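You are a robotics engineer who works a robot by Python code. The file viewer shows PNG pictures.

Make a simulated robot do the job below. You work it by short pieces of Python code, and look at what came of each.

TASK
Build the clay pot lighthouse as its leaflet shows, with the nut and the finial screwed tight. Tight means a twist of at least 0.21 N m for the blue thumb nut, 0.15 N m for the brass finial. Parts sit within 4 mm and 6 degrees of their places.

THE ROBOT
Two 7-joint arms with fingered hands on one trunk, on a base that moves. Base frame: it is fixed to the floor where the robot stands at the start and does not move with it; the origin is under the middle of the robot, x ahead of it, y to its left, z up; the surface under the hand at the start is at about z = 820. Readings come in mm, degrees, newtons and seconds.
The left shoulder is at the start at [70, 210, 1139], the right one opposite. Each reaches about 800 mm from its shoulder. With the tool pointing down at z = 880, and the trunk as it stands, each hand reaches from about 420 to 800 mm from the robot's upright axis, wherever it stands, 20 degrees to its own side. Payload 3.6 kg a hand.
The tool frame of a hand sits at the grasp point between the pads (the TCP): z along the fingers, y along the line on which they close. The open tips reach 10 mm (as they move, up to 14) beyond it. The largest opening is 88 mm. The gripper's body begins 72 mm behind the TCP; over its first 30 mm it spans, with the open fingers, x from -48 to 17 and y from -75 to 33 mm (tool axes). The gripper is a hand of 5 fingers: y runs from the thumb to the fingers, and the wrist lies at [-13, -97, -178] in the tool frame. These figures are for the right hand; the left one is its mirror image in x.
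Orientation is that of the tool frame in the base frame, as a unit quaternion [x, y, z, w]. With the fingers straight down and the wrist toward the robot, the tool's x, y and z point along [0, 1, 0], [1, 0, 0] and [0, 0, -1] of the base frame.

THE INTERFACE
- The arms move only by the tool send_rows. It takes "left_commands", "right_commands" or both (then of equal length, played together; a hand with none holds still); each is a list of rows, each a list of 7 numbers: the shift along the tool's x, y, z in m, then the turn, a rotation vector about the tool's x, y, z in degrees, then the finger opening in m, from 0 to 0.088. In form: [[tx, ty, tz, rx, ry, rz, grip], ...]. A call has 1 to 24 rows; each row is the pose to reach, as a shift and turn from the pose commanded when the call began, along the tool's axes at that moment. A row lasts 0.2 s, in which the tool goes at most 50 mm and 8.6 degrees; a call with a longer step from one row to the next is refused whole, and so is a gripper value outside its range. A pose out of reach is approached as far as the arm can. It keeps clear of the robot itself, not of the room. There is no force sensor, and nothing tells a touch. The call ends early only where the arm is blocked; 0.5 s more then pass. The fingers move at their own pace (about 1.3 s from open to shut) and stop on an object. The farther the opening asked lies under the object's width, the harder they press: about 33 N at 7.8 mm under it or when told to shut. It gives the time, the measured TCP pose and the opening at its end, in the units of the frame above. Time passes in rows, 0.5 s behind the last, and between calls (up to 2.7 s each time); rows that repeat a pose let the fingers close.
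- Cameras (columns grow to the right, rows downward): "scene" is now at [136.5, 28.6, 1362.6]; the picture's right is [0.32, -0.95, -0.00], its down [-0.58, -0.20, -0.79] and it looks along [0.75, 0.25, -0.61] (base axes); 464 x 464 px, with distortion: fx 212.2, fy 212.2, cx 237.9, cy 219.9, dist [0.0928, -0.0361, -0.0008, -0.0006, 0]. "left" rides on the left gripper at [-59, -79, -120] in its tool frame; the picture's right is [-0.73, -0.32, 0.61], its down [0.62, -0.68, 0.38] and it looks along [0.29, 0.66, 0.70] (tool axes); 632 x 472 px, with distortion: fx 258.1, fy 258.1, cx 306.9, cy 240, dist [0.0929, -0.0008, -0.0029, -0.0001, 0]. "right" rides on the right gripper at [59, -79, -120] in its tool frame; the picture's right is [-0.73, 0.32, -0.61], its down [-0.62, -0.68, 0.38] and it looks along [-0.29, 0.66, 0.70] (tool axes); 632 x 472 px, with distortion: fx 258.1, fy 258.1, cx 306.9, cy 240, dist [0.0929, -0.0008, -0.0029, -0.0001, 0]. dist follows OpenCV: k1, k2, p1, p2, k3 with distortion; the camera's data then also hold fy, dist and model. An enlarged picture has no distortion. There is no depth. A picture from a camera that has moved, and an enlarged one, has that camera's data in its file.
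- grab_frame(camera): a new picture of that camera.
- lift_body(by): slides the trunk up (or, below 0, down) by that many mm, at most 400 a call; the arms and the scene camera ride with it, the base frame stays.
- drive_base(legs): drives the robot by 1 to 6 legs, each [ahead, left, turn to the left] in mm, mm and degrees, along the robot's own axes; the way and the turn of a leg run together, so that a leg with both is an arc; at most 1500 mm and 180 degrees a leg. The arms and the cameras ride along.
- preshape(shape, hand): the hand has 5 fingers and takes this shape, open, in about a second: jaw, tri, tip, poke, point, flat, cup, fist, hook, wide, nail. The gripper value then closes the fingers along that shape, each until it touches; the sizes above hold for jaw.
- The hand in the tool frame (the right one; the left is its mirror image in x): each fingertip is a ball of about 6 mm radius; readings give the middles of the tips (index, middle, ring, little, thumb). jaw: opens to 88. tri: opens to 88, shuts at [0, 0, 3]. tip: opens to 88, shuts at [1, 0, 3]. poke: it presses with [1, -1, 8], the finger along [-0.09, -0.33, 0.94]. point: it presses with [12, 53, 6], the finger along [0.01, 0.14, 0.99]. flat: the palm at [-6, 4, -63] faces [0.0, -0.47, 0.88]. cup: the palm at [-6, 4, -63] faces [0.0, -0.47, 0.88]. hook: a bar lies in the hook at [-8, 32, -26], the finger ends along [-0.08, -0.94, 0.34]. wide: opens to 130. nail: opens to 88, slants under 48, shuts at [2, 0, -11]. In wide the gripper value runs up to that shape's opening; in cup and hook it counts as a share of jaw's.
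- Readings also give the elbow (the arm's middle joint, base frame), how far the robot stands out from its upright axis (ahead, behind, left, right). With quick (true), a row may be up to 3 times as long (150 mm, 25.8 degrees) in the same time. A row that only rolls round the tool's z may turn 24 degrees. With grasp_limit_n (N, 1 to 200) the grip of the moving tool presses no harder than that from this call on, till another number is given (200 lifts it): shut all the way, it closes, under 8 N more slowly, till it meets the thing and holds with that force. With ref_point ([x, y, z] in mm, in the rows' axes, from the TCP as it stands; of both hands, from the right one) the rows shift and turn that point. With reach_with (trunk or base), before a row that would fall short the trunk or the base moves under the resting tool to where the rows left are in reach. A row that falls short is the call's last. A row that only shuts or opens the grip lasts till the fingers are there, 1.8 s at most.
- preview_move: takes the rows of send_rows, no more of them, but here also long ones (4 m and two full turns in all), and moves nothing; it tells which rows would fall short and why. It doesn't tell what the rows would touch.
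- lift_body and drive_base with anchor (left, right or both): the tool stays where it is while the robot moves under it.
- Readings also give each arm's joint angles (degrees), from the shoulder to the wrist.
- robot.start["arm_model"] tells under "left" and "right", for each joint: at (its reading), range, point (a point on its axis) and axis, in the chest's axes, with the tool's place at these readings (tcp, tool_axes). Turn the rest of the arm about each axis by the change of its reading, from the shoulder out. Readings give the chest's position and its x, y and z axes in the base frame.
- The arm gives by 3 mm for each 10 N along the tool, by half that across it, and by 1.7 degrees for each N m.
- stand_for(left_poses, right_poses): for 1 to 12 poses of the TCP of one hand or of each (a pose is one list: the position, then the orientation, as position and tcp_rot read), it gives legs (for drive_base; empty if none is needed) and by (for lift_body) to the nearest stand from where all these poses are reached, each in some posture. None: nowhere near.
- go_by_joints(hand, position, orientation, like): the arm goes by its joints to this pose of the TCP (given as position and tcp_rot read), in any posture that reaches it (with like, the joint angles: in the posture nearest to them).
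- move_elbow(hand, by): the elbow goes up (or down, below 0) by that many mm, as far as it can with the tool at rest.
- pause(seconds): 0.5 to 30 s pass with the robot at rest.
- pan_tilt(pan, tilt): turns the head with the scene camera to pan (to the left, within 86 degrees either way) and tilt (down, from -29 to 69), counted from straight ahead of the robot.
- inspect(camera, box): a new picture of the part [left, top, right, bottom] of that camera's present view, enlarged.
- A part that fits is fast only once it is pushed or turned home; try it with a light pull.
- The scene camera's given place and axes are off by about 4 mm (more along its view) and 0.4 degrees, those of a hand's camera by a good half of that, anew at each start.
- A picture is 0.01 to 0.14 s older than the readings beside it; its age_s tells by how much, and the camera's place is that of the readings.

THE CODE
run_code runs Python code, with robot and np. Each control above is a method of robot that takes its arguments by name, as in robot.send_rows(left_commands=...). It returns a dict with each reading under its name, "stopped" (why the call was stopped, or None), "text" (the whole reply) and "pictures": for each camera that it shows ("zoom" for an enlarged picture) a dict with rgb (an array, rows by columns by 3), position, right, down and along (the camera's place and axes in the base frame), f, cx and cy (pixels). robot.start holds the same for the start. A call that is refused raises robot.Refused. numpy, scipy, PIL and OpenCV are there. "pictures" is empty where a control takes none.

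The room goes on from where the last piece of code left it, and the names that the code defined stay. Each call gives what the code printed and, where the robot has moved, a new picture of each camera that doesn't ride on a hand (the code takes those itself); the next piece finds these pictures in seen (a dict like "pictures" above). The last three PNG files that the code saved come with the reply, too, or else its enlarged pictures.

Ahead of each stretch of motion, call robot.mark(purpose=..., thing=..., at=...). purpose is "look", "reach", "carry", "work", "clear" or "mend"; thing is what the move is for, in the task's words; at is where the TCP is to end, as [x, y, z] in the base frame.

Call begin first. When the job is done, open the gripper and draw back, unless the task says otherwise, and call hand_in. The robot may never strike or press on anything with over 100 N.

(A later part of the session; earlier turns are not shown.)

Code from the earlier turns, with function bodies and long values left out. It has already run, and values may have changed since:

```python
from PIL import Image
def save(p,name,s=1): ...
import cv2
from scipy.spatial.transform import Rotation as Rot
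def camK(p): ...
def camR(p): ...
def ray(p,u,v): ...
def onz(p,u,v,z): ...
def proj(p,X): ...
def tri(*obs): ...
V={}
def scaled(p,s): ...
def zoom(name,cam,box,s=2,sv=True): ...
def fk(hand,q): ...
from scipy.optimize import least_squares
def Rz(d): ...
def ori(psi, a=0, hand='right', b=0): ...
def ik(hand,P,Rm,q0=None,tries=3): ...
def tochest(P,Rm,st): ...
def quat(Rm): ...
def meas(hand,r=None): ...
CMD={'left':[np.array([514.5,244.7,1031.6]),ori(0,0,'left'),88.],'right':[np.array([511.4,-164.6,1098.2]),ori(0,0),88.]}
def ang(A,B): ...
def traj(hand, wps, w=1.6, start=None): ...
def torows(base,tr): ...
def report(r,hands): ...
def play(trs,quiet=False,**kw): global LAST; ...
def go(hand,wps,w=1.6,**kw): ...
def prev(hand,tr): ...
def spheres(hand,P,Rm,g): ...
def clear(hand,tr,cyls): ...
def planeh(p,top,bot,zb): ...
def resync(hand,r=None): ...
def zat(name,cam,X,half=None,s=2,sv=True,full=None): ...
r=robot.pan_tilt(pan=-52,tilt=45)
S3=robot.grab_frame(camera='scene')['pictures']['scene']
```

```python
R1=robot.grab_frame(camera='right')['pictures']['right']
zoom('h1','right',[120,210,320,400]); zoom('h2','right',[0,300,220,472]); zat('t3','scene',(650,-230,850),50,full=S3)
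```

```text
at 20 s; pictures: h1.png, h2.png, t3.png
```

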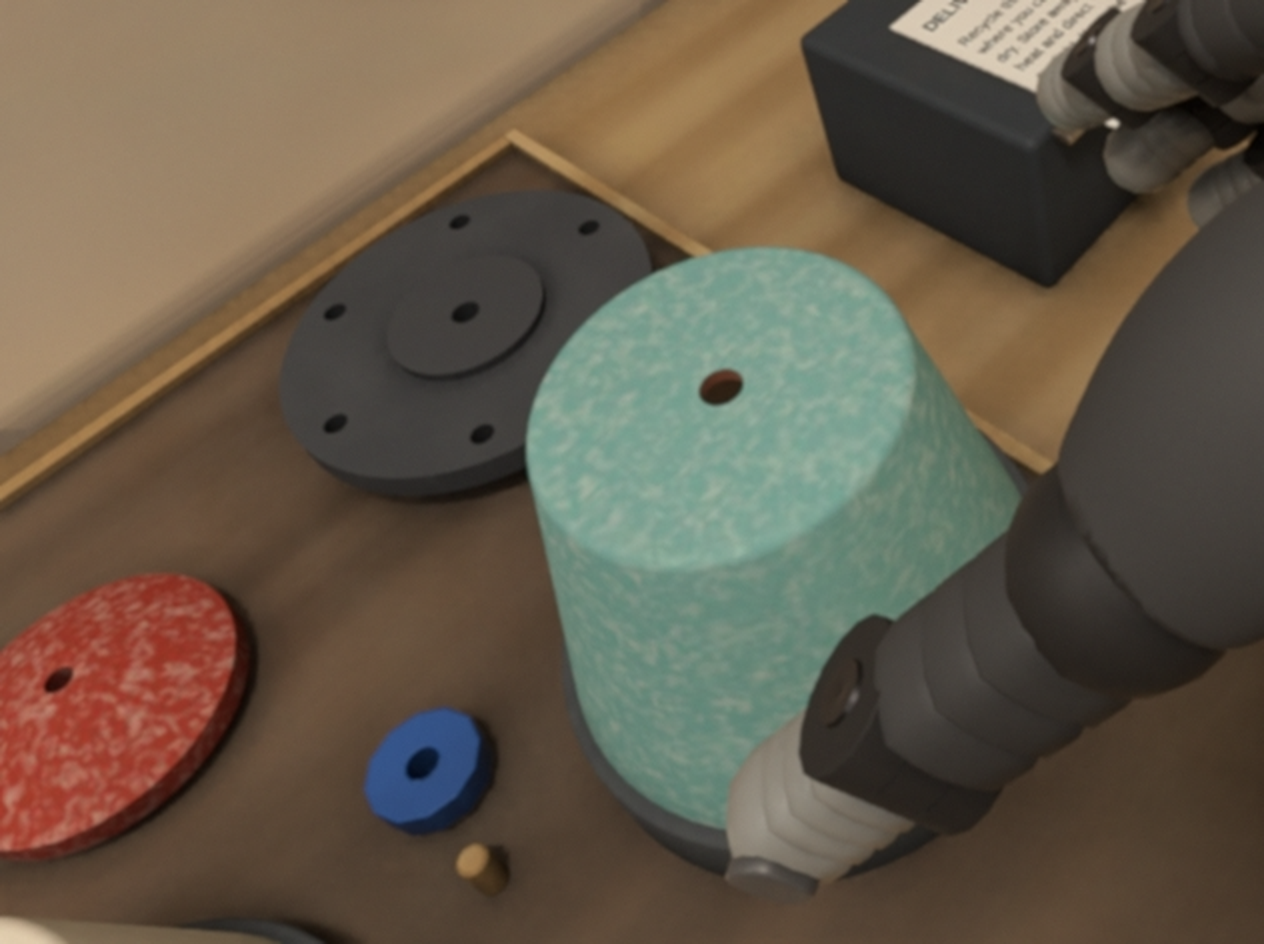

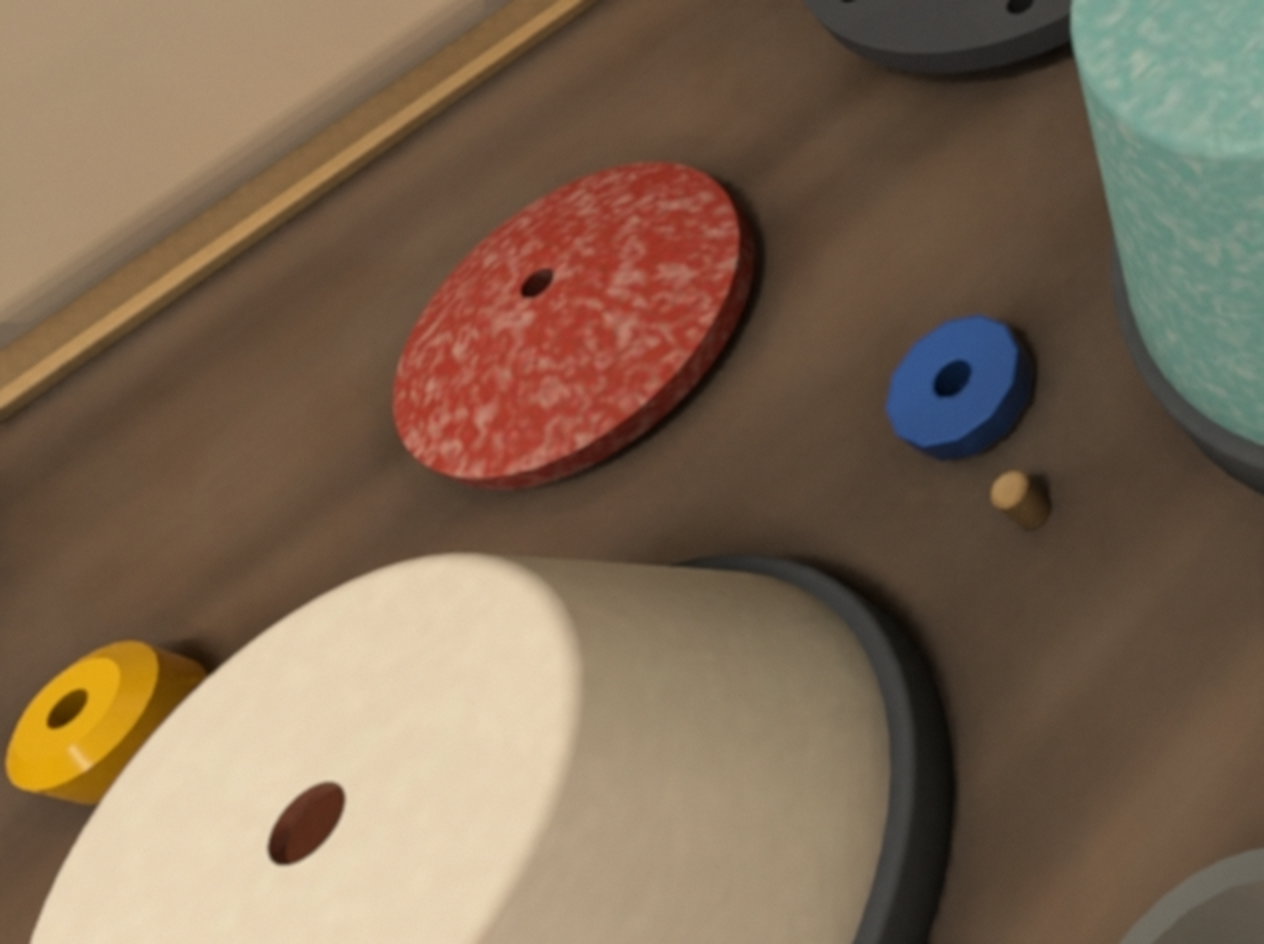

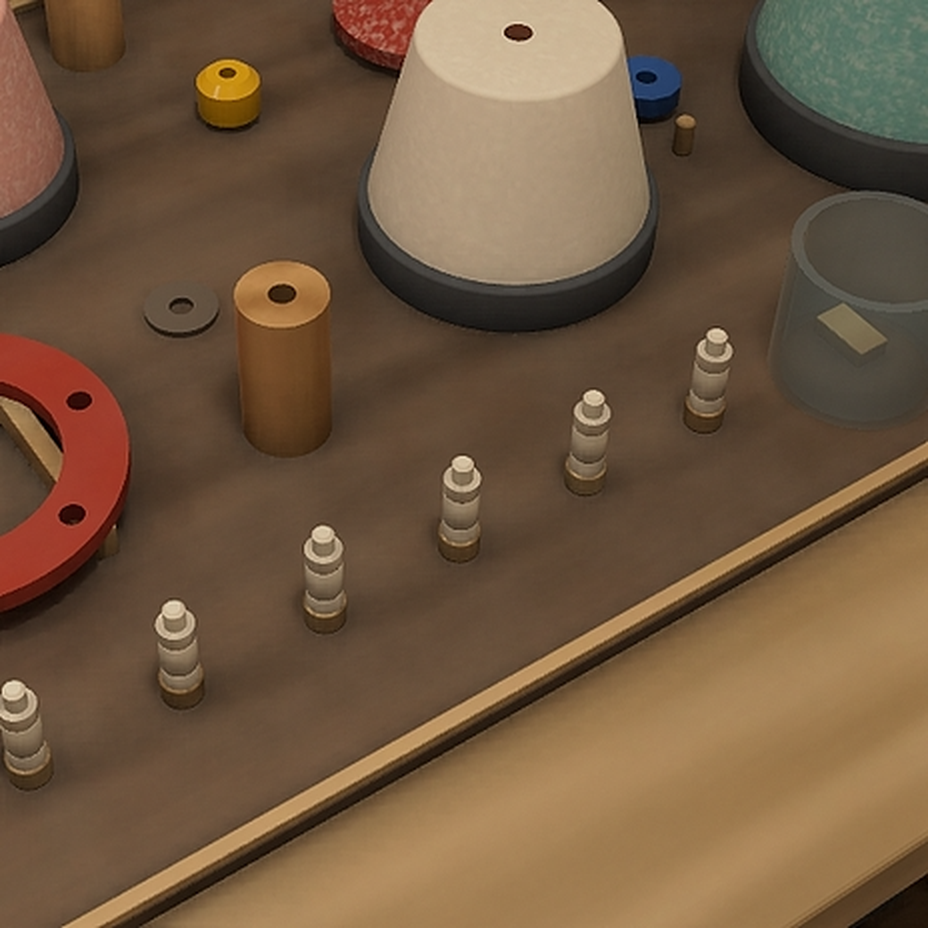

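```python
OBS=[]
def obs(view,cam,**pts):
    p={k:v for k,v in V[view].items() if k!='rgb'}
    for n,(u,v) in pts.items(): OBS.append((n,cam,p,u,v,view))
obs('s1','scene',pink=(314,210),sp_far=(495,141),lamp=(661,309),washer=(592,548),finial=(56,338),A=(339,581),B=(469,631),C=(452,742),D=(290,804),E=(154,745),F=(186,634),sp_near=(692,512))
obs('r1','right',pink=(718,290),sp_far=(945,430),lamp=(891,712),washer=(574,830),finial=(416,121),F=(131,473),A=(325,598),B=(357,782),C=(186,864))
obs('r2','right',D=(185,84),sp_near=(801,271),p1=(64,268),p2=(313,394),p3=(535,506),p4=(734,604),p5=(911,694))
obs('s3','scene',p1=(199,492),p2=(378,420),p3=(546,353),p4=(706,289),p5=(857,229))
obs('s2','scene',green=(724,179),gal=(413,213),g1=(399,163),g2=(511,191),g3=(528,253),g4=(426,286),g5=(309,255),g6=(299,193),nut=(380,441),p6=(422,692),peg=(419,486),cream=(219,363))
obs('t1','scene',green=(761,336),gal=(445,349),g1=(427,298),g2=(532,324),g3=(554,385),g4=(464,421),g5=(353,392),g6=(338,330),nut=(434,577),cream=(299,531),roof=(200,470),peg=(473,623))
obs('t2','scene',pink=(335,313),sp_far=(497,226),lamp=(657,382),washer=(610,625),finial=(92,432),sp_near=(715,612),A=(376,674),B=(504,724),C=(496,843),D=(346,913),E=(210,855),F=(233,735))
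obs('t3','scene',p1=(14,689),p2=(173,608),p3=(323,534),p4=(463,464),p5=(593,398),p6=(716,335))
obs('h1','right',green=(721,387),gal=(465,312),g1=(459,222),g2=(589,228),g4=(482,434),g5=(335,423),g6=(335,312),nut=(422,763),peg=(475,860))
obs('h2','right',roof=(537,283),cream=(307,823),lamp=(67,709))
obs('rodL','left',tip=(974,256)); obs('rodS','scene',tip=(434,121)); obs('rodS2','scene',tip=(516,257)); obs('footL','left',foot=(696,441)); obs('footS','scene',foot=(465,464))
MOUNT={c:np.zeros(6) for c in('scene','left','right')}
def cor(p,cam=None,extra=None):
    cam=cam or p['cam']; d=MOUNT[cam]+(0 if extra is None else extra); R=camR(p); q=dict(p)
    q['position']=np.array(p['position'])+R@d[:3]; R2=R@Rot.from_rotvec(np.radians(d[3:])).as_matrix()
    q['right'],q['down'],q['along']=R2.T; return q
def bundle(show=True):
    global LM
    names=sorted({o[0] for o in OBS}); names=[n for n in names if len({(o[1],tuple(np.round(o[2]['position'],0))) for o in OBS if o[0]==n})>1]
    O=[o for o in OBS if o[0] in names]
    keys=[(o[1],tuple(np.round(o[2]['position'],1))) for o in O]; ks=sorted(set(keys)); cams=['scene','left','right']
    X0=np.array([tri(*[(o[2],o[3],o[4]) for o in O if o[0]==n])[0] for n in names])
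    li=np.array([names.index(o[0]) for o in O]); ki=np.array([ks.index(k) for k in keys]); ci=np.array([cams.index(o[1]) for o in O])
    Rc=np.array([camR(o[2]) for o in O]); Pc=np.array([o[2]['position'] for o in O]); f=np.array([o[2]['f'] for o in O])
    xy=np.array([(lambda w:w[:2]/w[2])(camR(o[2]).T@ray(o[2],o[3],o[4])[1]) for o in O])
    sm=np.array([[3,3,5,.3,.3,.3],[1.7,1.7,2.5,.17,.17,.17],[1.7,1.7,2.5,.17,.17,.17]]); sk=np.array([.35,.35,.35,.08,.08,.08])
    def res(x,raw=False):
        M=x[:18].reshape(3,6);K=x[18:18+6*len(ks)].reshape(-1,6);X=x[18+6*len(ks):].reshape(-1,3)
        d=M[ci]+K[ki]; Xc=np.einsum('nji,nj->ni',Rc,X[li]-Pc)-d[:,:3]; Xc=Rot.from_rotvec(np.radians(d[:,3:])).inv().apply(Xc)
        e=(Xc[:,:2]/Xc[:,2:]-xy)*f[:,None]
        if raw: return e
        return np.r_[e.ravel()/1.5,(M/sm).ravel(),(K/sk).ravel()]
    s=least_squares(res,np.r_[np.zeros(18+6*len(ks)),X0.ravel()],loss='soft_l1',f_scale=2.5)
    for i,c in enumerate(cams): MOUNT[c]=s.x[6*i:6*i+6]
    LM=dict(zip(names,s.x[18+6*len(ks):].reshape(-1,3))); C=np.sqrt(np.diag(np.linalg.inv(s.jac.T@s.jac))); e=res(s.x,True)
    print('rms px',np.sqrt((e**2).mean()).round(2),'worst',[(O[i][0],O[i][5],np.round(e[i]).tolist()) for i in np.argsort(-np.abs(e).max(1))[:4]])
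    for i,c in enumerate(cams): print(c,np.round(MOUNT[c],2).tolist(),'+-',np.round(C[6*i:6*i+6],2).tolist())
    if show:
        for i,n in enumerate(names):
            if show is True or n in show: print(n,LM[n],'+-',C[18+6*len(ks)+3*i:][:3])
    return dict(zip(ks,s.x[18:18+6*len(ks)].reshape(-1,6)))
KK=bundle()
for k,v in KK.items(): print(k,np.round(v,2).tolist())
```

```text
rms px 0.43 worst [('finial', 'r1', [1.0, -2.0]), ('peg', 'h1', [-2.0, -1.0]), ('finial', 't2', [0.0, 1.0]), ('peg', 't1', [1.0, 1.0])]
scene [-3.65, 0.11, 5.52, 0.17, -0.01, 0.0] +- [1.87, 1.47, 1.96, 0.12, 0.15, 0.14]
left [0.14, -0.6, -1.74, 0.01, 0.01, -0.03] +- [1.64, 1.34, 1.63, 0.16, 0.17, 0.17]
right [1.07, 2.66, -1.02, 0.07, 0.18, -0.03] +- [1.12, 1.37, 1.99, 0.13, 0.11, 0.13]
A [773.7 -84.  845.1] +- [3.8 1.4 3.6]
B [ 734.7 -117.6  845.4] +- [3.4 1.3 3.5]
C [ 685.7 -100.7  846.1] +- [2.9 1.3 3.3]
D [675.8 -50.4 846.4] +- [2.8 1.4 3.2]
E [714.4 -16.7 846.4] +- [5.  1.5 5. ]
F [763.5 -33.5 845.6] +- [3.6 1.5 3.5]
cream [ 777.8 -301.7  921.2] +- [2.6 1.1 2.1]
finial [924.2 -15.3 858.6] +- [5.7 1.7 4.2]
foot [512.7 333.  848.8] +- [2.4 1.5 2.9]
g1 [1003.2 -478.3  851. ] +- [5.  1.8 3.2]
g2 [ 964.8 -511.7  851. ] +- [5.  2.  3.4]
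g3 [ 918.6 -496.   849.7] +- [9.1 5.6 6.4]
g4 [ 907.7 -445.3  850.6] +- [4.  1.4 2.9]
g5 [ 946.6 -411.9  850.1] +- [4.1 1.4 2.9]
g6 [ 994.7 -428.6  850.1] +- [4.6 1.5 3. ]
gal [ 955.8 -461.9  854.7] +- [4.5 1.6 3.1]
green [ 790.1 -491.2  946.8] +- [3.3 1.5 2.5]
lamp [ 886.7 -226.   848.1] +- [3.2 1.2 2.4]
nut [ 827.7 -389.2  840.6] +- [3.2 1.2 2.6]
p1 [609.9 -63.3 868.3] +- [2.4 1.3 3. ]
p2 [ 619.5 -115.3  868.9] +- [2.4 1.2 3. ]
p3 [ 629.4 -167.3  868.8] +- [2.5 1.3 3. ]
p4 [ 640.1 -219.6  868.1] +- [2.7 1.4 3.1]
p5 [ 649.6 -271.3  868.4] +- [2.8 1.6 3.1]
p6 [ 661.  -324.2  867.2] +- [4.2 2.5 4.3]
peg [ 794.9 -389.6  841. ] +- [2.9 1.2 2.6]
pink [ 885.  -107.2  914.4] +- [6.  1.5 4.1]
roof [ 911.9 -324.5  854.4] +- [3.6 1.3 2.6]
sp_far [ 960.  -185.7  885.6] +- [9.4 2.1 5.9]
sp_near [ 715.3 -186.6  888.8] +- [3.5 1.4 3.4]
tip [ 511.3  332.6 1210.5] +- [2.1 1.4 1.4]
washer [ 783.4 -169.8  828.2] +- [4.2 1.5 4. ]
('left', (np.float64(246.2), np.float64(488.0), np.float64(1141.1))) [0.01, -0.03, -0.03, 0.0, 0.0, -0.01]
('right', (np.float64(433.7), np.float64(-104.1), np.float64(1219.4))) [0.05, 0.05, -0.09, 0.02, 0.02, 0.02]
('right', (np.float64(596.4), np.float64(-446.0), np.float64(1187.4))) [-0.0, 0.05, 0.07, -0.0, 0.02, -0.02]
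('scene', (np.float64(130.0), np.float64(42.6), np.float64(1365.1))) [-0.02, -0.04, -0.0, 0.03, -0.01, -0.0]
('scene', (np.float64(133.0), np.float64(-28.4), np.float64(1356.0))) [0.0, -0.0, 0.02, 0.01, -0.0, -0.02]
('scene', (np.float64(229.0), np.float64(73.5), np.float64(1363.8))) [0.04, 0.07, 0.01, -0.03, 0.01, 0.01]
('scene', (np.float64(257.5), np.float64(-32.4), np.float64(1350.2))) [-0.06, -0.03, 0.0, 0.0, -0.0, 0.01]
at 20 s; pictures: none, as the robot has not moved
```

```python
for k in ('s1','s2','s3','t1','t2','t3','rodS','rodS2','footS'): V[k]['cam']='scene'
for k in ('r1','r2','h1','h2'): V[k]['cam']='right'
for k in ('rodL','footL'): V[k]['cam']='left'
def rad(view,C,u,v,z=None):
    X=onz(cor(V[view]),u,v,C[2] if z is None else z); return round(float(np.linalg.norm(X[:2]-C[:2])),1)
def sil(view,C,u,v):
    # closest approach of the pixel's ray to the upright axis through C: (radius, height)
    o,w=ray(cor(V[view]),u,v); t=np.dot(C[:2]-o[:2],w[:2])/np.dot(w[:2],w[:2]); X=o+t*w; return round(float(np.linalg.norm(X[:2]-C[:2])),1),round(float(X[2]),1)
def zfront(view,C,r,u,v):
    o,w=ray(cor(V[view]),u,v); d=o[:2]-C[:2]; a=w[:2]@w[:2]; b=d@w[:2]; t=(-b-np.sqrt(max(b*b-a*(d@d-r*r),0)))/a; return round(float(o[2]+t*w[2]),1)
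print('green',[sil('t1',LM['green'],*p) for p in [(636,335),(886,355),(551,520),(531,580),(889,580)]],rad('h1',LM['green'],528,440),rad('h1',LM['green'],743,387),'bottom',zfront('t1',LM['green'],67,720,705),'rim top',zfront('t1',LM['green'],67,720,658))
print('cream',[sil('t1',LM['cream'],*p) for p in [(190,530),(408,530),(143,690),(132,725),(447,725)]],rad('t1',LM['cream'],314,531),'bottom',zfront('t1',LM['cream'],57,290,843),zfront('t1',LM['cream'],57,290,800))
print('pink',[sil('t2',LM['pink'],*p) for p in [(244,325),(427,312),(232,500),(503,485)]],rad('t2',LM['pink'],350,313),'bottom',zfront('t2',LM['pink'],50,370,594))
print('spacer',[sil('t2',LM['sp_near'],*p) for p in [(665,615),(767,610),(673,745),(768,745)]],rad('t2',LM['sp_near'],730,612),'bottom',zfront('t2',LM['sp_near'],16,722,781))
print('far',[sil('t2',LM['sp_far'],*p) for p in [(458,230),(538,225)]],'bottom',zfront('t2',LM['sp_far'],16,514,380))
print('gal',[sil('t1',LM['gal'],*p) for p in [(305,360),(586,372),(387,350),(504,352)]],rad('t1',LM['gal'],456,349),rad('h1',LM['g5'],347,423),[zfront('t1',LM['gal'],63,445,v) for v in (437,456)])
print('nut',[sil('h2',LM['nut'],*p) for p in [(893,430),(1010,330)]],rad('h2',LM['nut'],975,316),rad('h2',LM['nut'],915,445),rad('t1',LM['nut'],470,578),rad('t1',LM['nut'],445,577),zfront('t1',LM['nut'],15,440,622))
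print('washer',rad('t2',LM['washer'],571,627),rad('t2',LM['washer'],650,625),rad('t2',LM['washer'],622,625),zfront('t2',LM['washer'],13,612,657))
print('lamp',[sil('t2',LM['lamp'],*p) for p in [(626,392),(693,392),(627,422)]],rad('t2',LM['lamp'],666,382),zfront('t2',LM['lamp'],13,660,439))
print('finial',[sil('t2',LM['finial'],*p) for p in [(65,462),(136,458),(69,478),(93,505),(135,503)]])
print('roof',[sil('t2',LM['roof'],*p) for p in [(768,312),(769,330)]],[sil('h2',LM['roof'],*p) for p in [(400,440),(715,178)]])
RC=np.mean([LM[k] for k in 'ABCDEF'],0); print('ring',RC,[round(float(np.linalg.norm(LM[k]-RC)),1) for k in 'ABCDEF'],rad('t2',RC,164,815),rad('t2',RC,556,775),rad('t2',RC,237,810),rad('t2',RC,488,780),rad('t2',LM['C'],510,843))
print('post',[sil('t3',LM['p4'],*p) for p in [(452,466),(474,466),(443,487),(482,487),(441,515),(479,515),(440,535),(480,548)]],zfront('t3',LM['p4'],6,459,561))
GC=np.mean([LM['g%d'%k] for k in range(1,7)],0); print(GC,[round(float(np.linalg.norm(LM['g%d'%k]-GC)),1) for k in range(1,7)])
```

```text
green [(43.8, 940.2), (43.8, 949.2), (62.8, 854.5), (66.6, 824.1), (68.2, 857.7)] 43.3 5.0 bottom 827.9 rim top 850.7
cream [(37.4, 920.6), (36.8, 925.7), (53.4, 849.2), (57.5, 832.4), (58.9, 842.5)] 5.1 bottom 826.7 847.8
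pink [(31.5, 916.1), (32.1, 909.7), (50.2, 841.6), (50.8, 826.6)] 5.5 bottom 824.0
spacer [(15.9, 888.9), (16.7, 889.4), (16.0, 827.6), (16.3, 825.6)] 4.8 bottom 825.5
far [(15.4, 885.5), (16.3, 884.3)] bottom 821.0
gal [(61.5, 845.5), (62.3, 852.3), (25.5, 851.9), (25.7, 856.2)] 4.8 3.5 [850.5, 841.0]
nut [(14.8, 844.8), (14.8, 839.1)] 14.6 15.0 14.6 4.7 829.5
washer 13.8 14.7 4.6 824.8
lamp [(12.8, 844.1), (13.6, 842.4), (13.3, 829.1)] 3.2 829.8
finial [(12.3, 848.9), (12.7, 842.6), (12.8, 841.3), (7.4, 825.9), (7.7, 821.7)]
roof [(39.1, 838.6), (38.7, 829.4)] [(37.3, 853.1), (39.4, 842.4)]
ring [724.6 -67.2 845.8] [51.9, 51.5, 51.4, 51.7, 51.5, 51.4] 62.1 62.6 39.3 40.7 4.6
post [(3.2, 866.4), (3.9, 867.0), (5.8, 855.9), (6.9, 857.0), (6.0, 841.7), (6.5, 842.9), (6.1, 831.3), (7.5, 825.8)] 825.5
[ 955.9 -462.   850.4] [50.0, 50.5, 50.5, 51.1, 50.9, 51.2]
at 20 s; pictures: none, as the robot has not moved
```

```python
robot.mark(purpose='reach',thing='green pot',at=[790,-491,922])
r=robot.preshape(shape='wide',hand='right'); LAST=r; print(r['right_opening'],r['right_fingertips'],r['right_position'])
CMD['right'][2]=130
def fwd(psi): return Rz(psi)@np.array([0,1.,0])
def side(psi): return Rz(psi)@np.array([1.,0,0])
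UP=np.array([0,0,1.])
psi=-60; G=LM['green']*[1,1,0]+[0,0,922]+2*fwd(psi)
tr=traj('right',[(G+45*UP-25*fwd(psi),ori(psi,45),128,35),(G,None,128,18)])
print(clear('right',tr,{'glass':(670,-400,33,820,885),'cream':(778,-302,50,820,922),'green':(790,-491,47,820,947)})); prev('right',tr)
```

```text
128.8 [[4.9, 70.2, -10.9], [-8.8, 70.1, -10.3], [-23.1, 69.7, -11.7], [-37.6, 62.5, -29.5], [-1.8, -70.0, -12.3]] [674.7, -494.3, 1060.2]
{'glass': 62, 'cream': 72, 'green': 5}
9 rows; every row is in reach
right fingertips at the last pose, as now bent (base frame): [[823.0, -554.0, 935.0], [815.0, -558.0, 923.0], [805.0, -563.0, 915.0], [782.0, -569.0, 916.0], [748.0, -435.0, 930.0]]
at 21 s; pictures: scene
```

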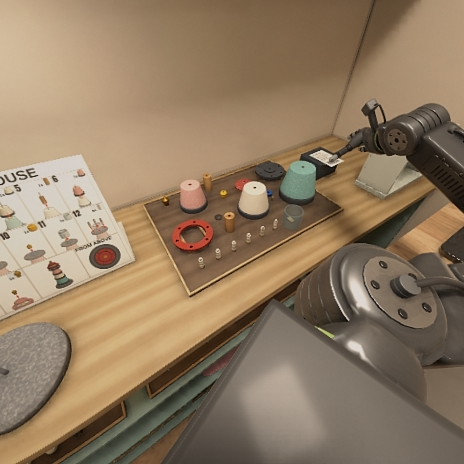

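```python
G=LM['green']*[1,1,0]+[0,0,924]+3*fwd(psi)
go('right',[(G+45*UP-25*fwd(psi),ori(psi,45),128,35),(G,None,128,18)])
def full(name,cam,s=1.5,sv=True):
    p=robot.grab_frame(camera=cam)['pictures'][cam]; q=scaled(p,s); q['cam']=cam; V[name]=q
    if sv: save(q,name+'.png')
    return q
q=full('a','right'); print(proj(cor(q),LM['green']))
q=zat('gz','right',LM['green'],80); print(proj(cor(q),LM['green']))
zat('b','scene',G,50);
```

```text
right t 23.3 pos [ 792.5 -490.4  925.2] err [-0.2 -0.7  1.2] rot err [-0.0, -0.17, 0.08] open 128.7 q [114.1, 121.2, -116.2, 93.8, 45.6, -36.3, 98.6] elb [336.0, -472.4, 1071.8]
stopped: None | chest [137.2, -25.1, 1137.8] base [138.2, -23.9, 29.8]
[[444.5 394. ]]
[[607.9 435.4]]
at 23 s; pictures: scene, a.png, gz.png, b.png
```

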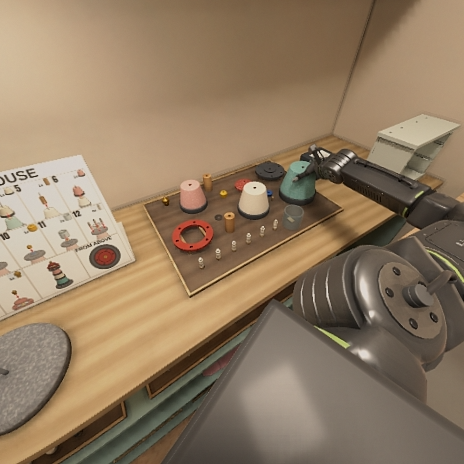

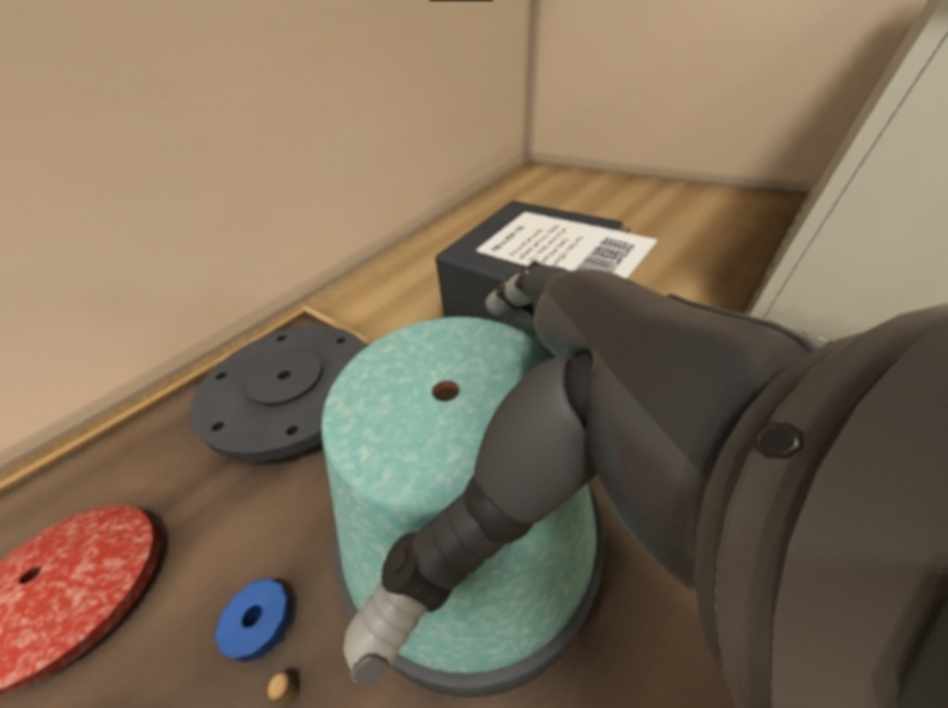

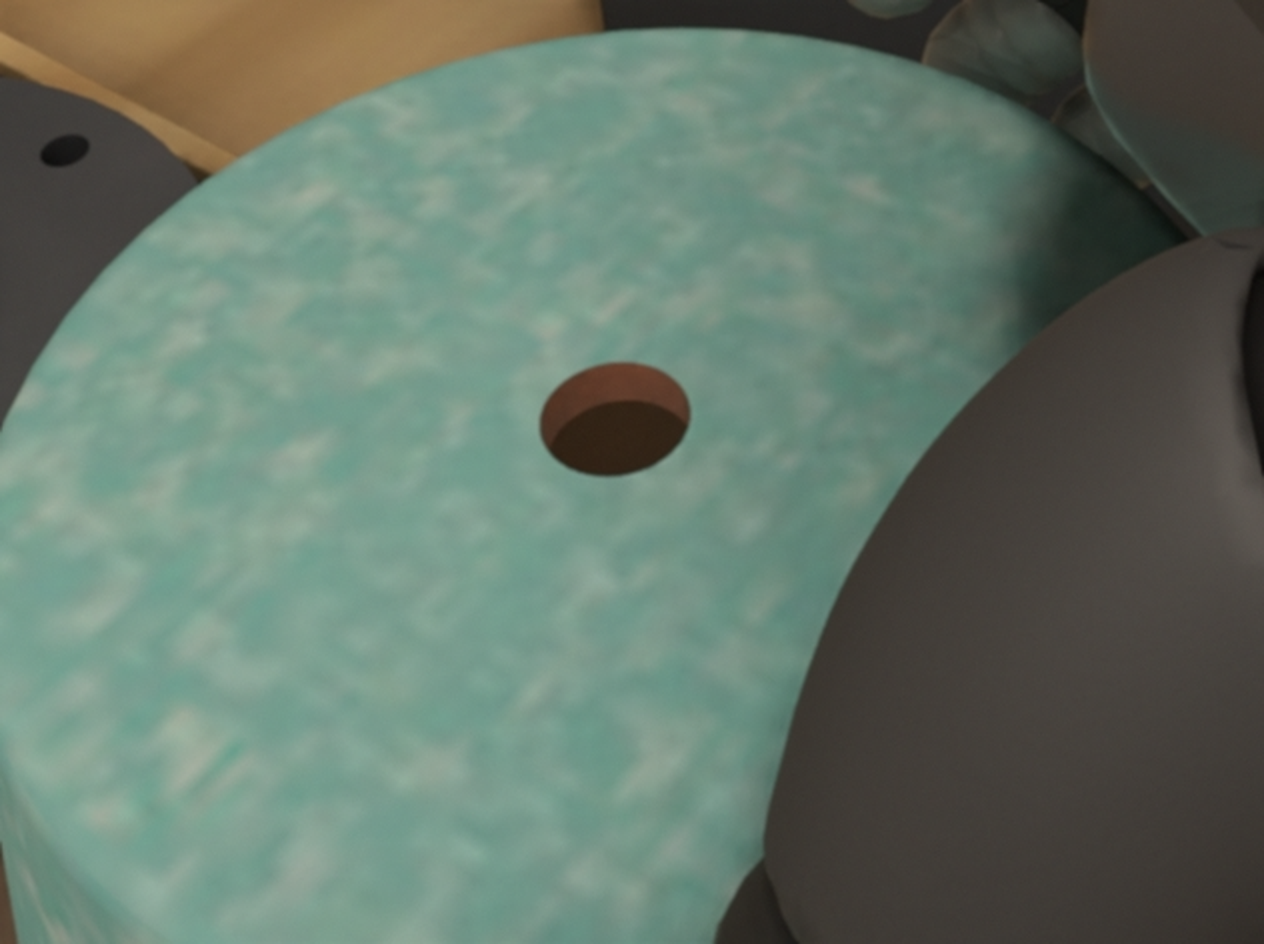

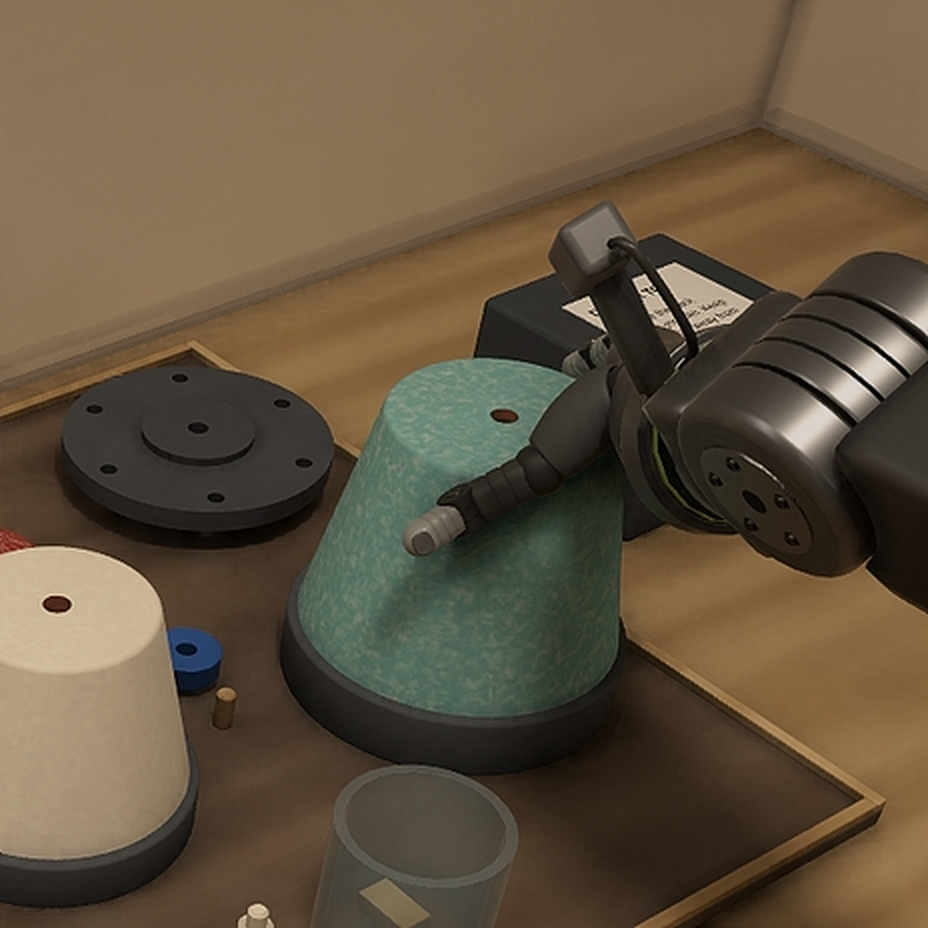

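```python
CROPS=[]
def crop(q,u,v,h,marks=(),label=''):
    im=q['rgb']; M=np.array([[150/h,0,150-u*150/h],[0,150/h,150-v*150/h]]); c=cv2.warpAffine(im,M,(300,300),flags=cv2.INTER_CUBIC)
    for (a,b),col in marks: cv2.drawMarker(c,(int(round(150+(a-u)*150/h)),int(round(150+(b-v)*150/h))),col,cv2.MARKER_CROSS,14,1)
    cv2.putText(c,label,(4,16),0,.5,(255,255,255),1); CROPS.append(c)
def mosaic(name='m.png',n=4):
    global CROPS
    if not CROPS: return
    n=min(n,len(CROPS)); C=CROPS+[np.zeros_like(CROPS[0])]*(-len(CROPS)%n)
    Image.fromarray(np.vstack([np.hstack(C[i:i+n]) for i in range(0,len(C),n)])).save(name); CROPS=[]
def hole(q,X,r,label='',search=2.6):
    c=cor(q); u,v=proj(c,X)[0]; rp=r*q['f']/((np.array(X)-c['position'])@c['along']); h=int(rp*search+12)
    im=cv2.GaussianBlur(q['rgb'].astype(np.float32),(0,0),1.5); x0,y0=max(int(u-h),0),max(int(v-h),0); g=im[y0:int(v+h),x0:int(u+h)].sum(2)
    k=cv2.GaussianBlur(g,(0,0),rp*.45)-cv2.GaussianBlur(g,(0,0),rp*1.3); yy,xx=np.mgrid[:g.shape[0],:g.shape[1]]
    k=k*(np.hypot(xx+x0-u,yy+y0-v)<h-rp); j,i=np.unravel_index(np.argmin(k),k.shape); d=np.hypot(xx-i,yy-j)
    bg=np.median(g[(d>1.3*rp)&(d<1.7*rp)]); fg=np.percentile(g[d<.5*rp],70); m=((g<bg*.6+fg*.4)&(d<1.6*rp)).astype(np.uint8)
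    cs=cv2.findContours(m,cv2.RETR_EXTERNAL,cv2.CHAIN_APPROX_NONE)[0]; cn=max(cs,key=cv2.contourArea); (a,b),ax,_=cv2.fitEllipse(cv2.convexHull(cn) if len(cv2.convexHull(cn))>8 else cn)
    a+=x0;b+=y0; crop(q,u,v,h,[((u,v),(0,255,255)),((a,b),(255,0,0))],label+' %.2f'%(max(ax)/2/rp*r)); return a,b
NV=[0]
def sight(cam,items,add=True):
    F=robot.grab_frame(camera=cam)['pictures'][cam]; out={}
    for n,r_ in items.items():
        NV[0]+=1; nm='v%d'%NV[0]; q=zat(nm,cam,LM[n],sv=False,full=F); uv=hole(q,LM[n],r_,n); out[n]=(q,uv)
        if add: obs(nm,cam,**{n:uv})
        del V[nm]
    return out
obs('gz','right',green=(615,419))
sight('right',dict(gal=4.8,g1=3.6,g4=3.6,g5=3.6,g6=3.6,roof=3.6)); mosaic()
bundle(show=['green','cream','nut','gal','roof','tip']);
```

```text
rms px 0.41 worst [('finial', 'r1', [1.0, -2.0]), ('peg', 'h1', [-2.0, -1.0]), ('peg', 't1', [1.0, 1.0]), ('finial', 't2', [0.0, 1.0])]
scene [-3.54, 0.35, 5.36, 0.2, -0.0, 0.01] +- [1.79, 1.45, 1.94, 0.11, 0.13, 0.14]
left [0.14, -0.6, -1.57, 0.01, 0.01, -0.03] +- [1.64, 1.34, 1.56, 0.15, 0.17, 0.17]
right [0.97, 3.12, -1.04, 0.12, 0.22, 0.01] +- [1.03, 1.1, 1.94, 0.11, 0.11, 0.13]
cream [ 778.3 -302.3  921. ] +- [1.8 1.  1.7]
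gal [ 956.8 -462.9  854.2] +- [2.6 1.3 2.1]
green [ 790.4 -491.8  946.8] +- [1.9 1.2 1.8]
nut [ 828.3 -390.   840.3] +- [2.  1.1 1.9]
roof [ 912.7 -325.2  854. ] +- [2.1 1.1 1.9]
tip [ 511.6  332.5 1210.5] +- [1.9 1.4 1.4]
at 23 s; pictures: m.png
```

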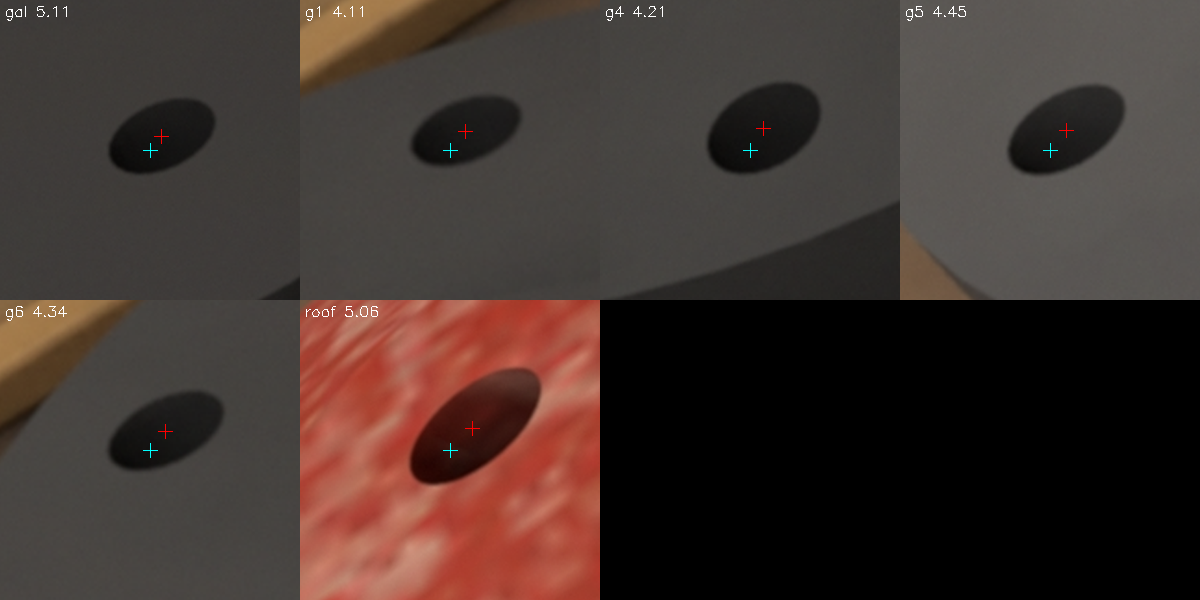

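```python
def grip(hand,g,hold=1,**kw):
    P,Rm,_=CMD[hand]; r=play({hand:[(P,Rm,g)]*hold},quiet=True,**kw); print('opening',r[hand+'_opening'],'tips',r[hand+'_fingertips'],'pos err',meas(hand)[0]-P); return r
def intool(X,hand='right'): p,R=meas(hand); return R.T@(np.array(X)-p)
def toworld(x,hand='right'): p,R=meas(hand); return p+R@np.array(x)
hT0=intool(LM['green']); print(hT0)
grip('right',80)
robot.mark(purpose='carry',thing='green pot',at=[511.6,332.5,946])
go('right',[(CMD['right'][0]+30*UP,None,None,15)])
print(LAST['right_fingertips'])
q=zat('gz','right',toworld(hT0),80); print(proj(cor(q),toworld(hT0)))
q=zat('b','scene',toworld(hT0)-50*UP,40); print(proj(cor(q),toworld(hT0)))
```

```text
[ 13.5   0.1 -17. ]
opening 105.6 tips [[6.1, 52.9, 0.0], [-9.5, 54.5, 1.1], [-22.6, 52.9, -1.5], [-36.1, 48.4, -15.8], [-0.5, -63.2, -7.4]] pos err [-0.6 -0.4  2.6]
right t 26.1 pos [ 792.7 -490.3  953.9] err [-0.  -0.6 -0.1] rot err [0.07, -0.26, -0.03] open 78.3 q [111.7, 121.0, -110.2, 95.3, 49.3, -39.9, 95.8] elb [338.5, -475.8, 1077.9]
stopped: None | chest [137.6, -25.5, 1137.8] base [138.2, -23.9, 29.8]
[[5.3, 38.0, 4.9], [-10.8, 45.5, 3.5], [-23.0, 48.6, 1.3], [-35.3, 41.0, -12.0], [-0.3, -47.1, 0.7]]
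[[608.6 432.8]]
[[519.4 317.7]]
at 26 s; pictures: scene, gz.png, b.png
```

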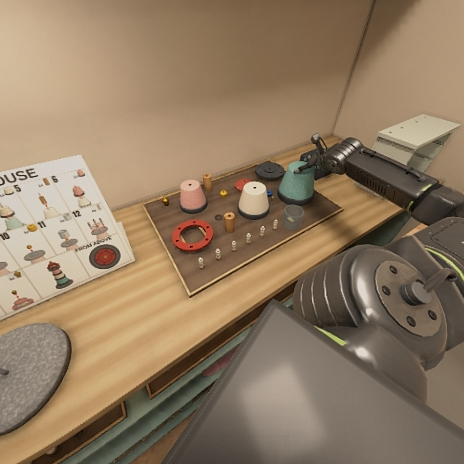

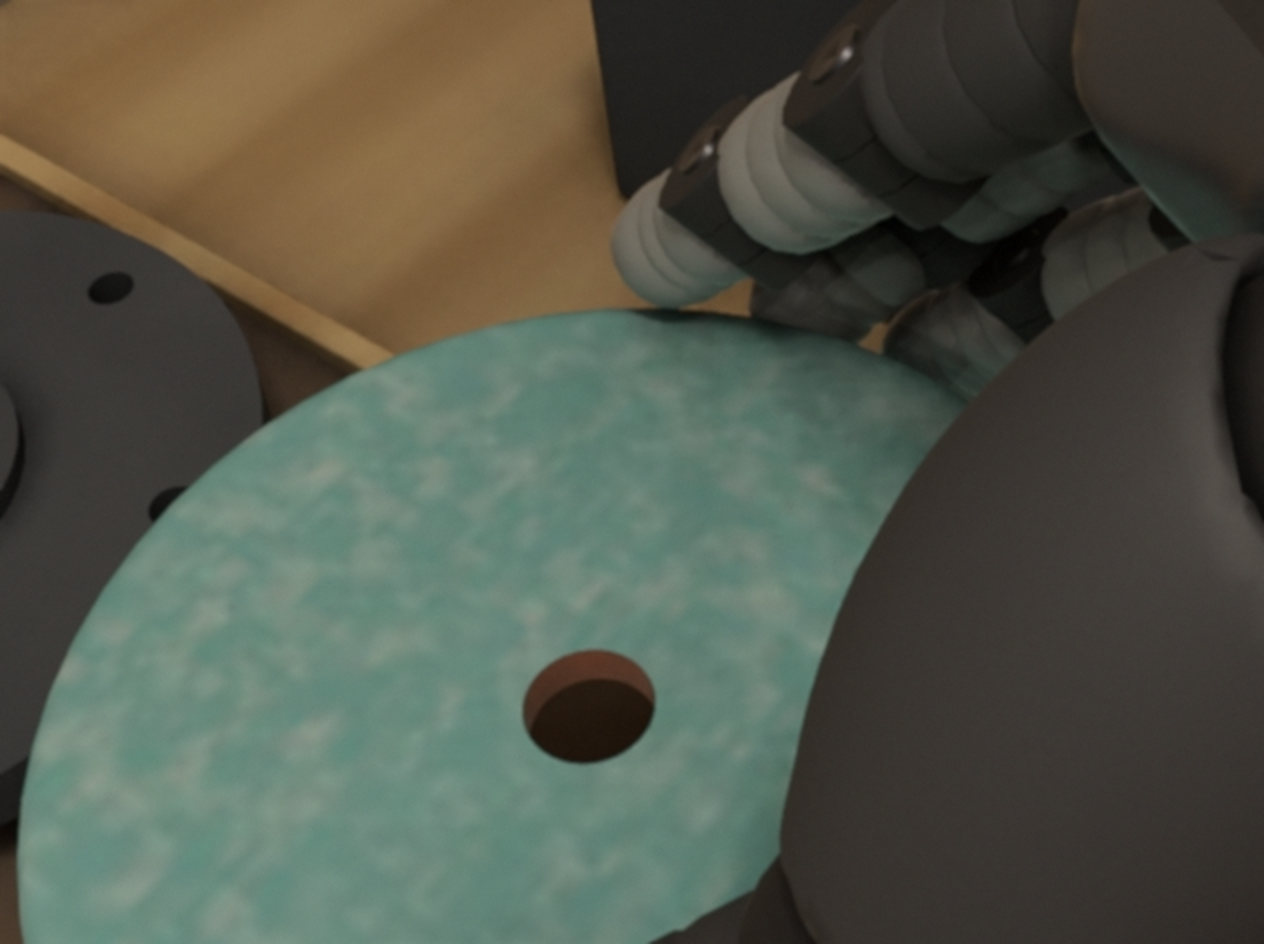

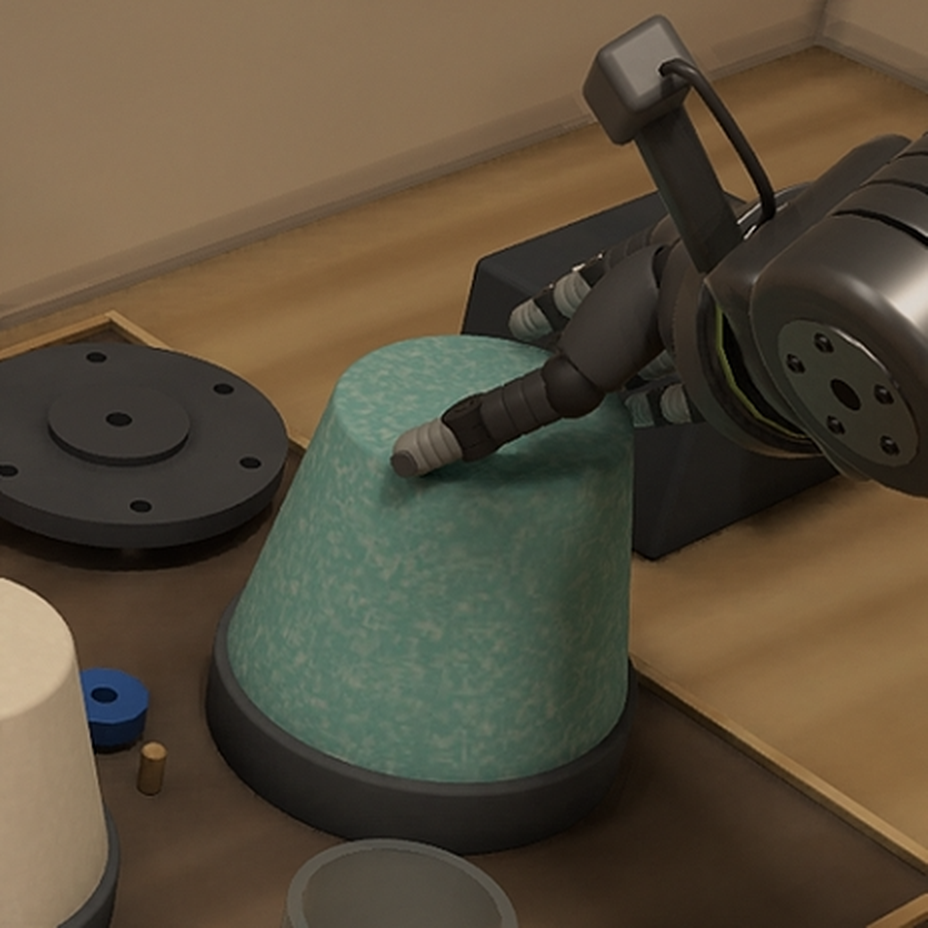

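```python
Va=V['a']; q=full('c','right',2)
p_,R_=meas('right'); print('cam in tool',R_.T@(q['position']-p_))
camT=dict(position=R_.T@(q['position']-p_),right=R_.T@q['right'],down=R_.T@q['down'],along=R_.T@q['along'])
def toolcam(q):
    c=dict(q); c.update(camT); return cor(c,'right')
def onx(q,u,v,x):
    o,w=ray(toolcam(q),u,v); return o+w*(x-o[0])/w[0]
print('tips proj wide',proj(toolcam(Va),[[-1.8,-70,-12.3],[4.9,70.2,-10.9]]))
print('tips proj now',proj(toolcam(q),LAST['right_fingertips']))
for n,(u,v) in dict(tip=(372,650),ip=(412,570),mcp=(495,503),mid=(535,440),cmc=(585,390)).items(): print(n,[onx(Va,u,v,x) for x in(0,5)])
zat('d','scene',CMD['right'][0],39);
```

```text
cam in tool [  60.   -79.4 -121.2]
tips proj wide [[381.8 643.8]
 [500.7 303.1]]
tips proj now [[613.  478.9]
 [653.5 491. ]
 [682.4 503.2]
 [727.7 526.5]
 [524.3 731. ]]
tip [array([  0. , -71.9, -12.1]), array([  5. , -72.7, -21.6])]
ip [array([  0. , -54. , -16.5]), array([  5. , -56.4, -25.6])]
mcp [array([  0. , -38.6, -44.3]), array([  5. , -42.4, -50.9])]
mid [array([  0. , -22. , -53.6]), array([  5. , -27.2, -59.4])]
cmc [array([  0. , -10.2, -67.8]), array([  5. , -16.4, -72.4])]
at 26 s; pictures: c.png, d.png
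```

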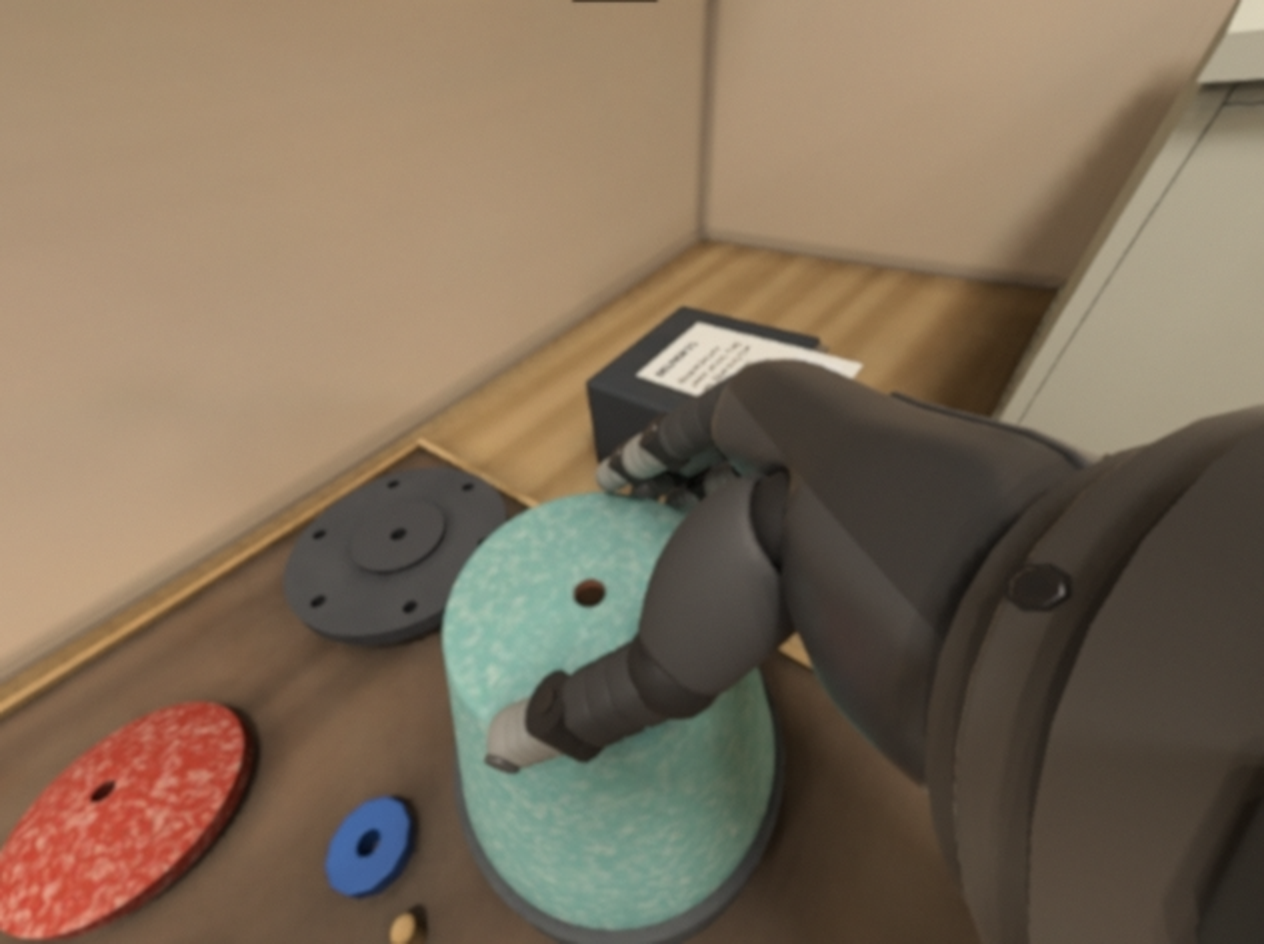

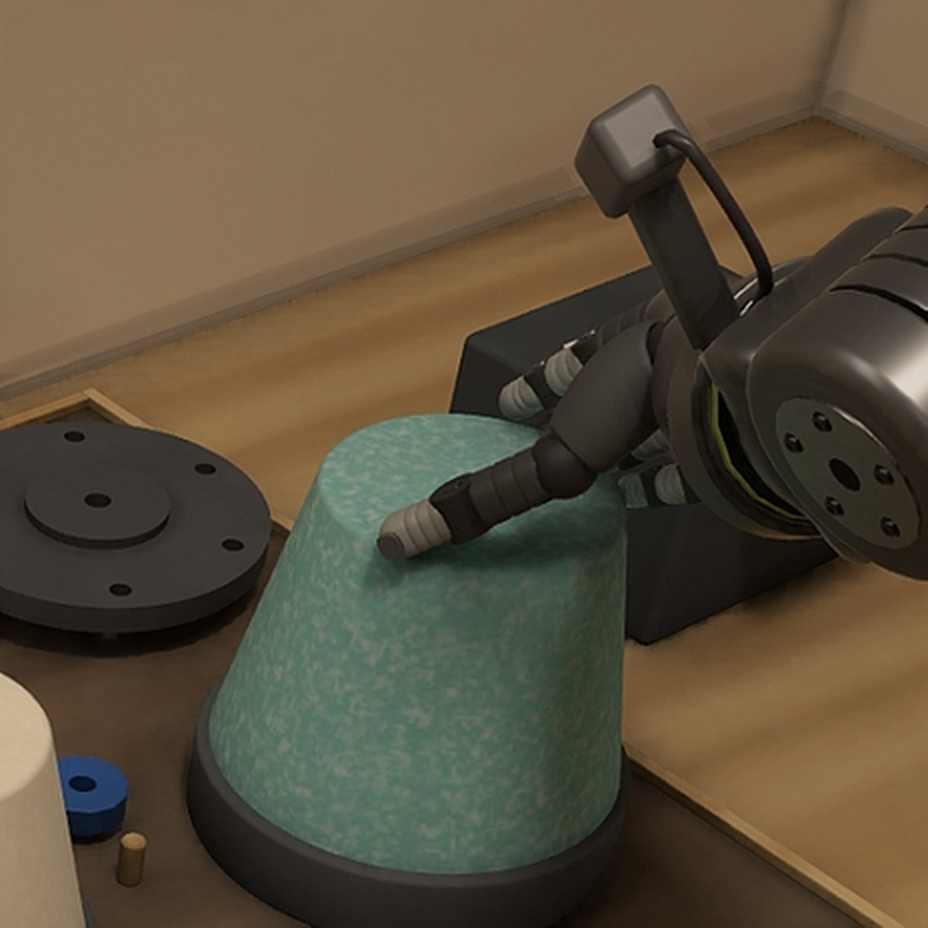

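```python
c,d=cor(V['c']),cor(V['d'])
for n,a,b in [('tip',(524,731),(402,533)),('ip',(572,716),(466,511)),('mcp',(672,674),(562,468)),('cmc',(790,525),(672,350)),('index tip',(613,479),(518,403))]:
    X,e=tri((c,*a),(d,*b)); print(n,intool(X),e)
print('tips in d',proj(d,[toworld(t) for t in LAST['right_fingertips']]))
print('hole now',onz(cor(V['gz']),589,706,946.8),LM['green'])
zoom('e','right',[230,200,420,400]); V['e']['cam']='right'
zoom('f','left',[380,330,560,472]);
```

```text
tip [ -0.4 -46.8   2.7] [0.7, 0.7]
ip [ -2.1 -44.1 -15.9] [0.5, 0.5]
mcp [ -4.5 -36.5 -42.8] [0.4, 0.4]
cmc [  8.3 -22.5 -78. ] [0.3, 0.3]
index tip [ 4.  40.8  7.8] [0.1, 0.1]
tips in d [[519.4 398.9]
 [560.3 432.8]
 [590.4 460.2]
 [637.  488.4]
 [409.1 531.9]]
hole now [ 791.6 -486.5  946.8] [ 790.4 -491.8  946.8]
at 26 s; pictures: e.png, f.png
```

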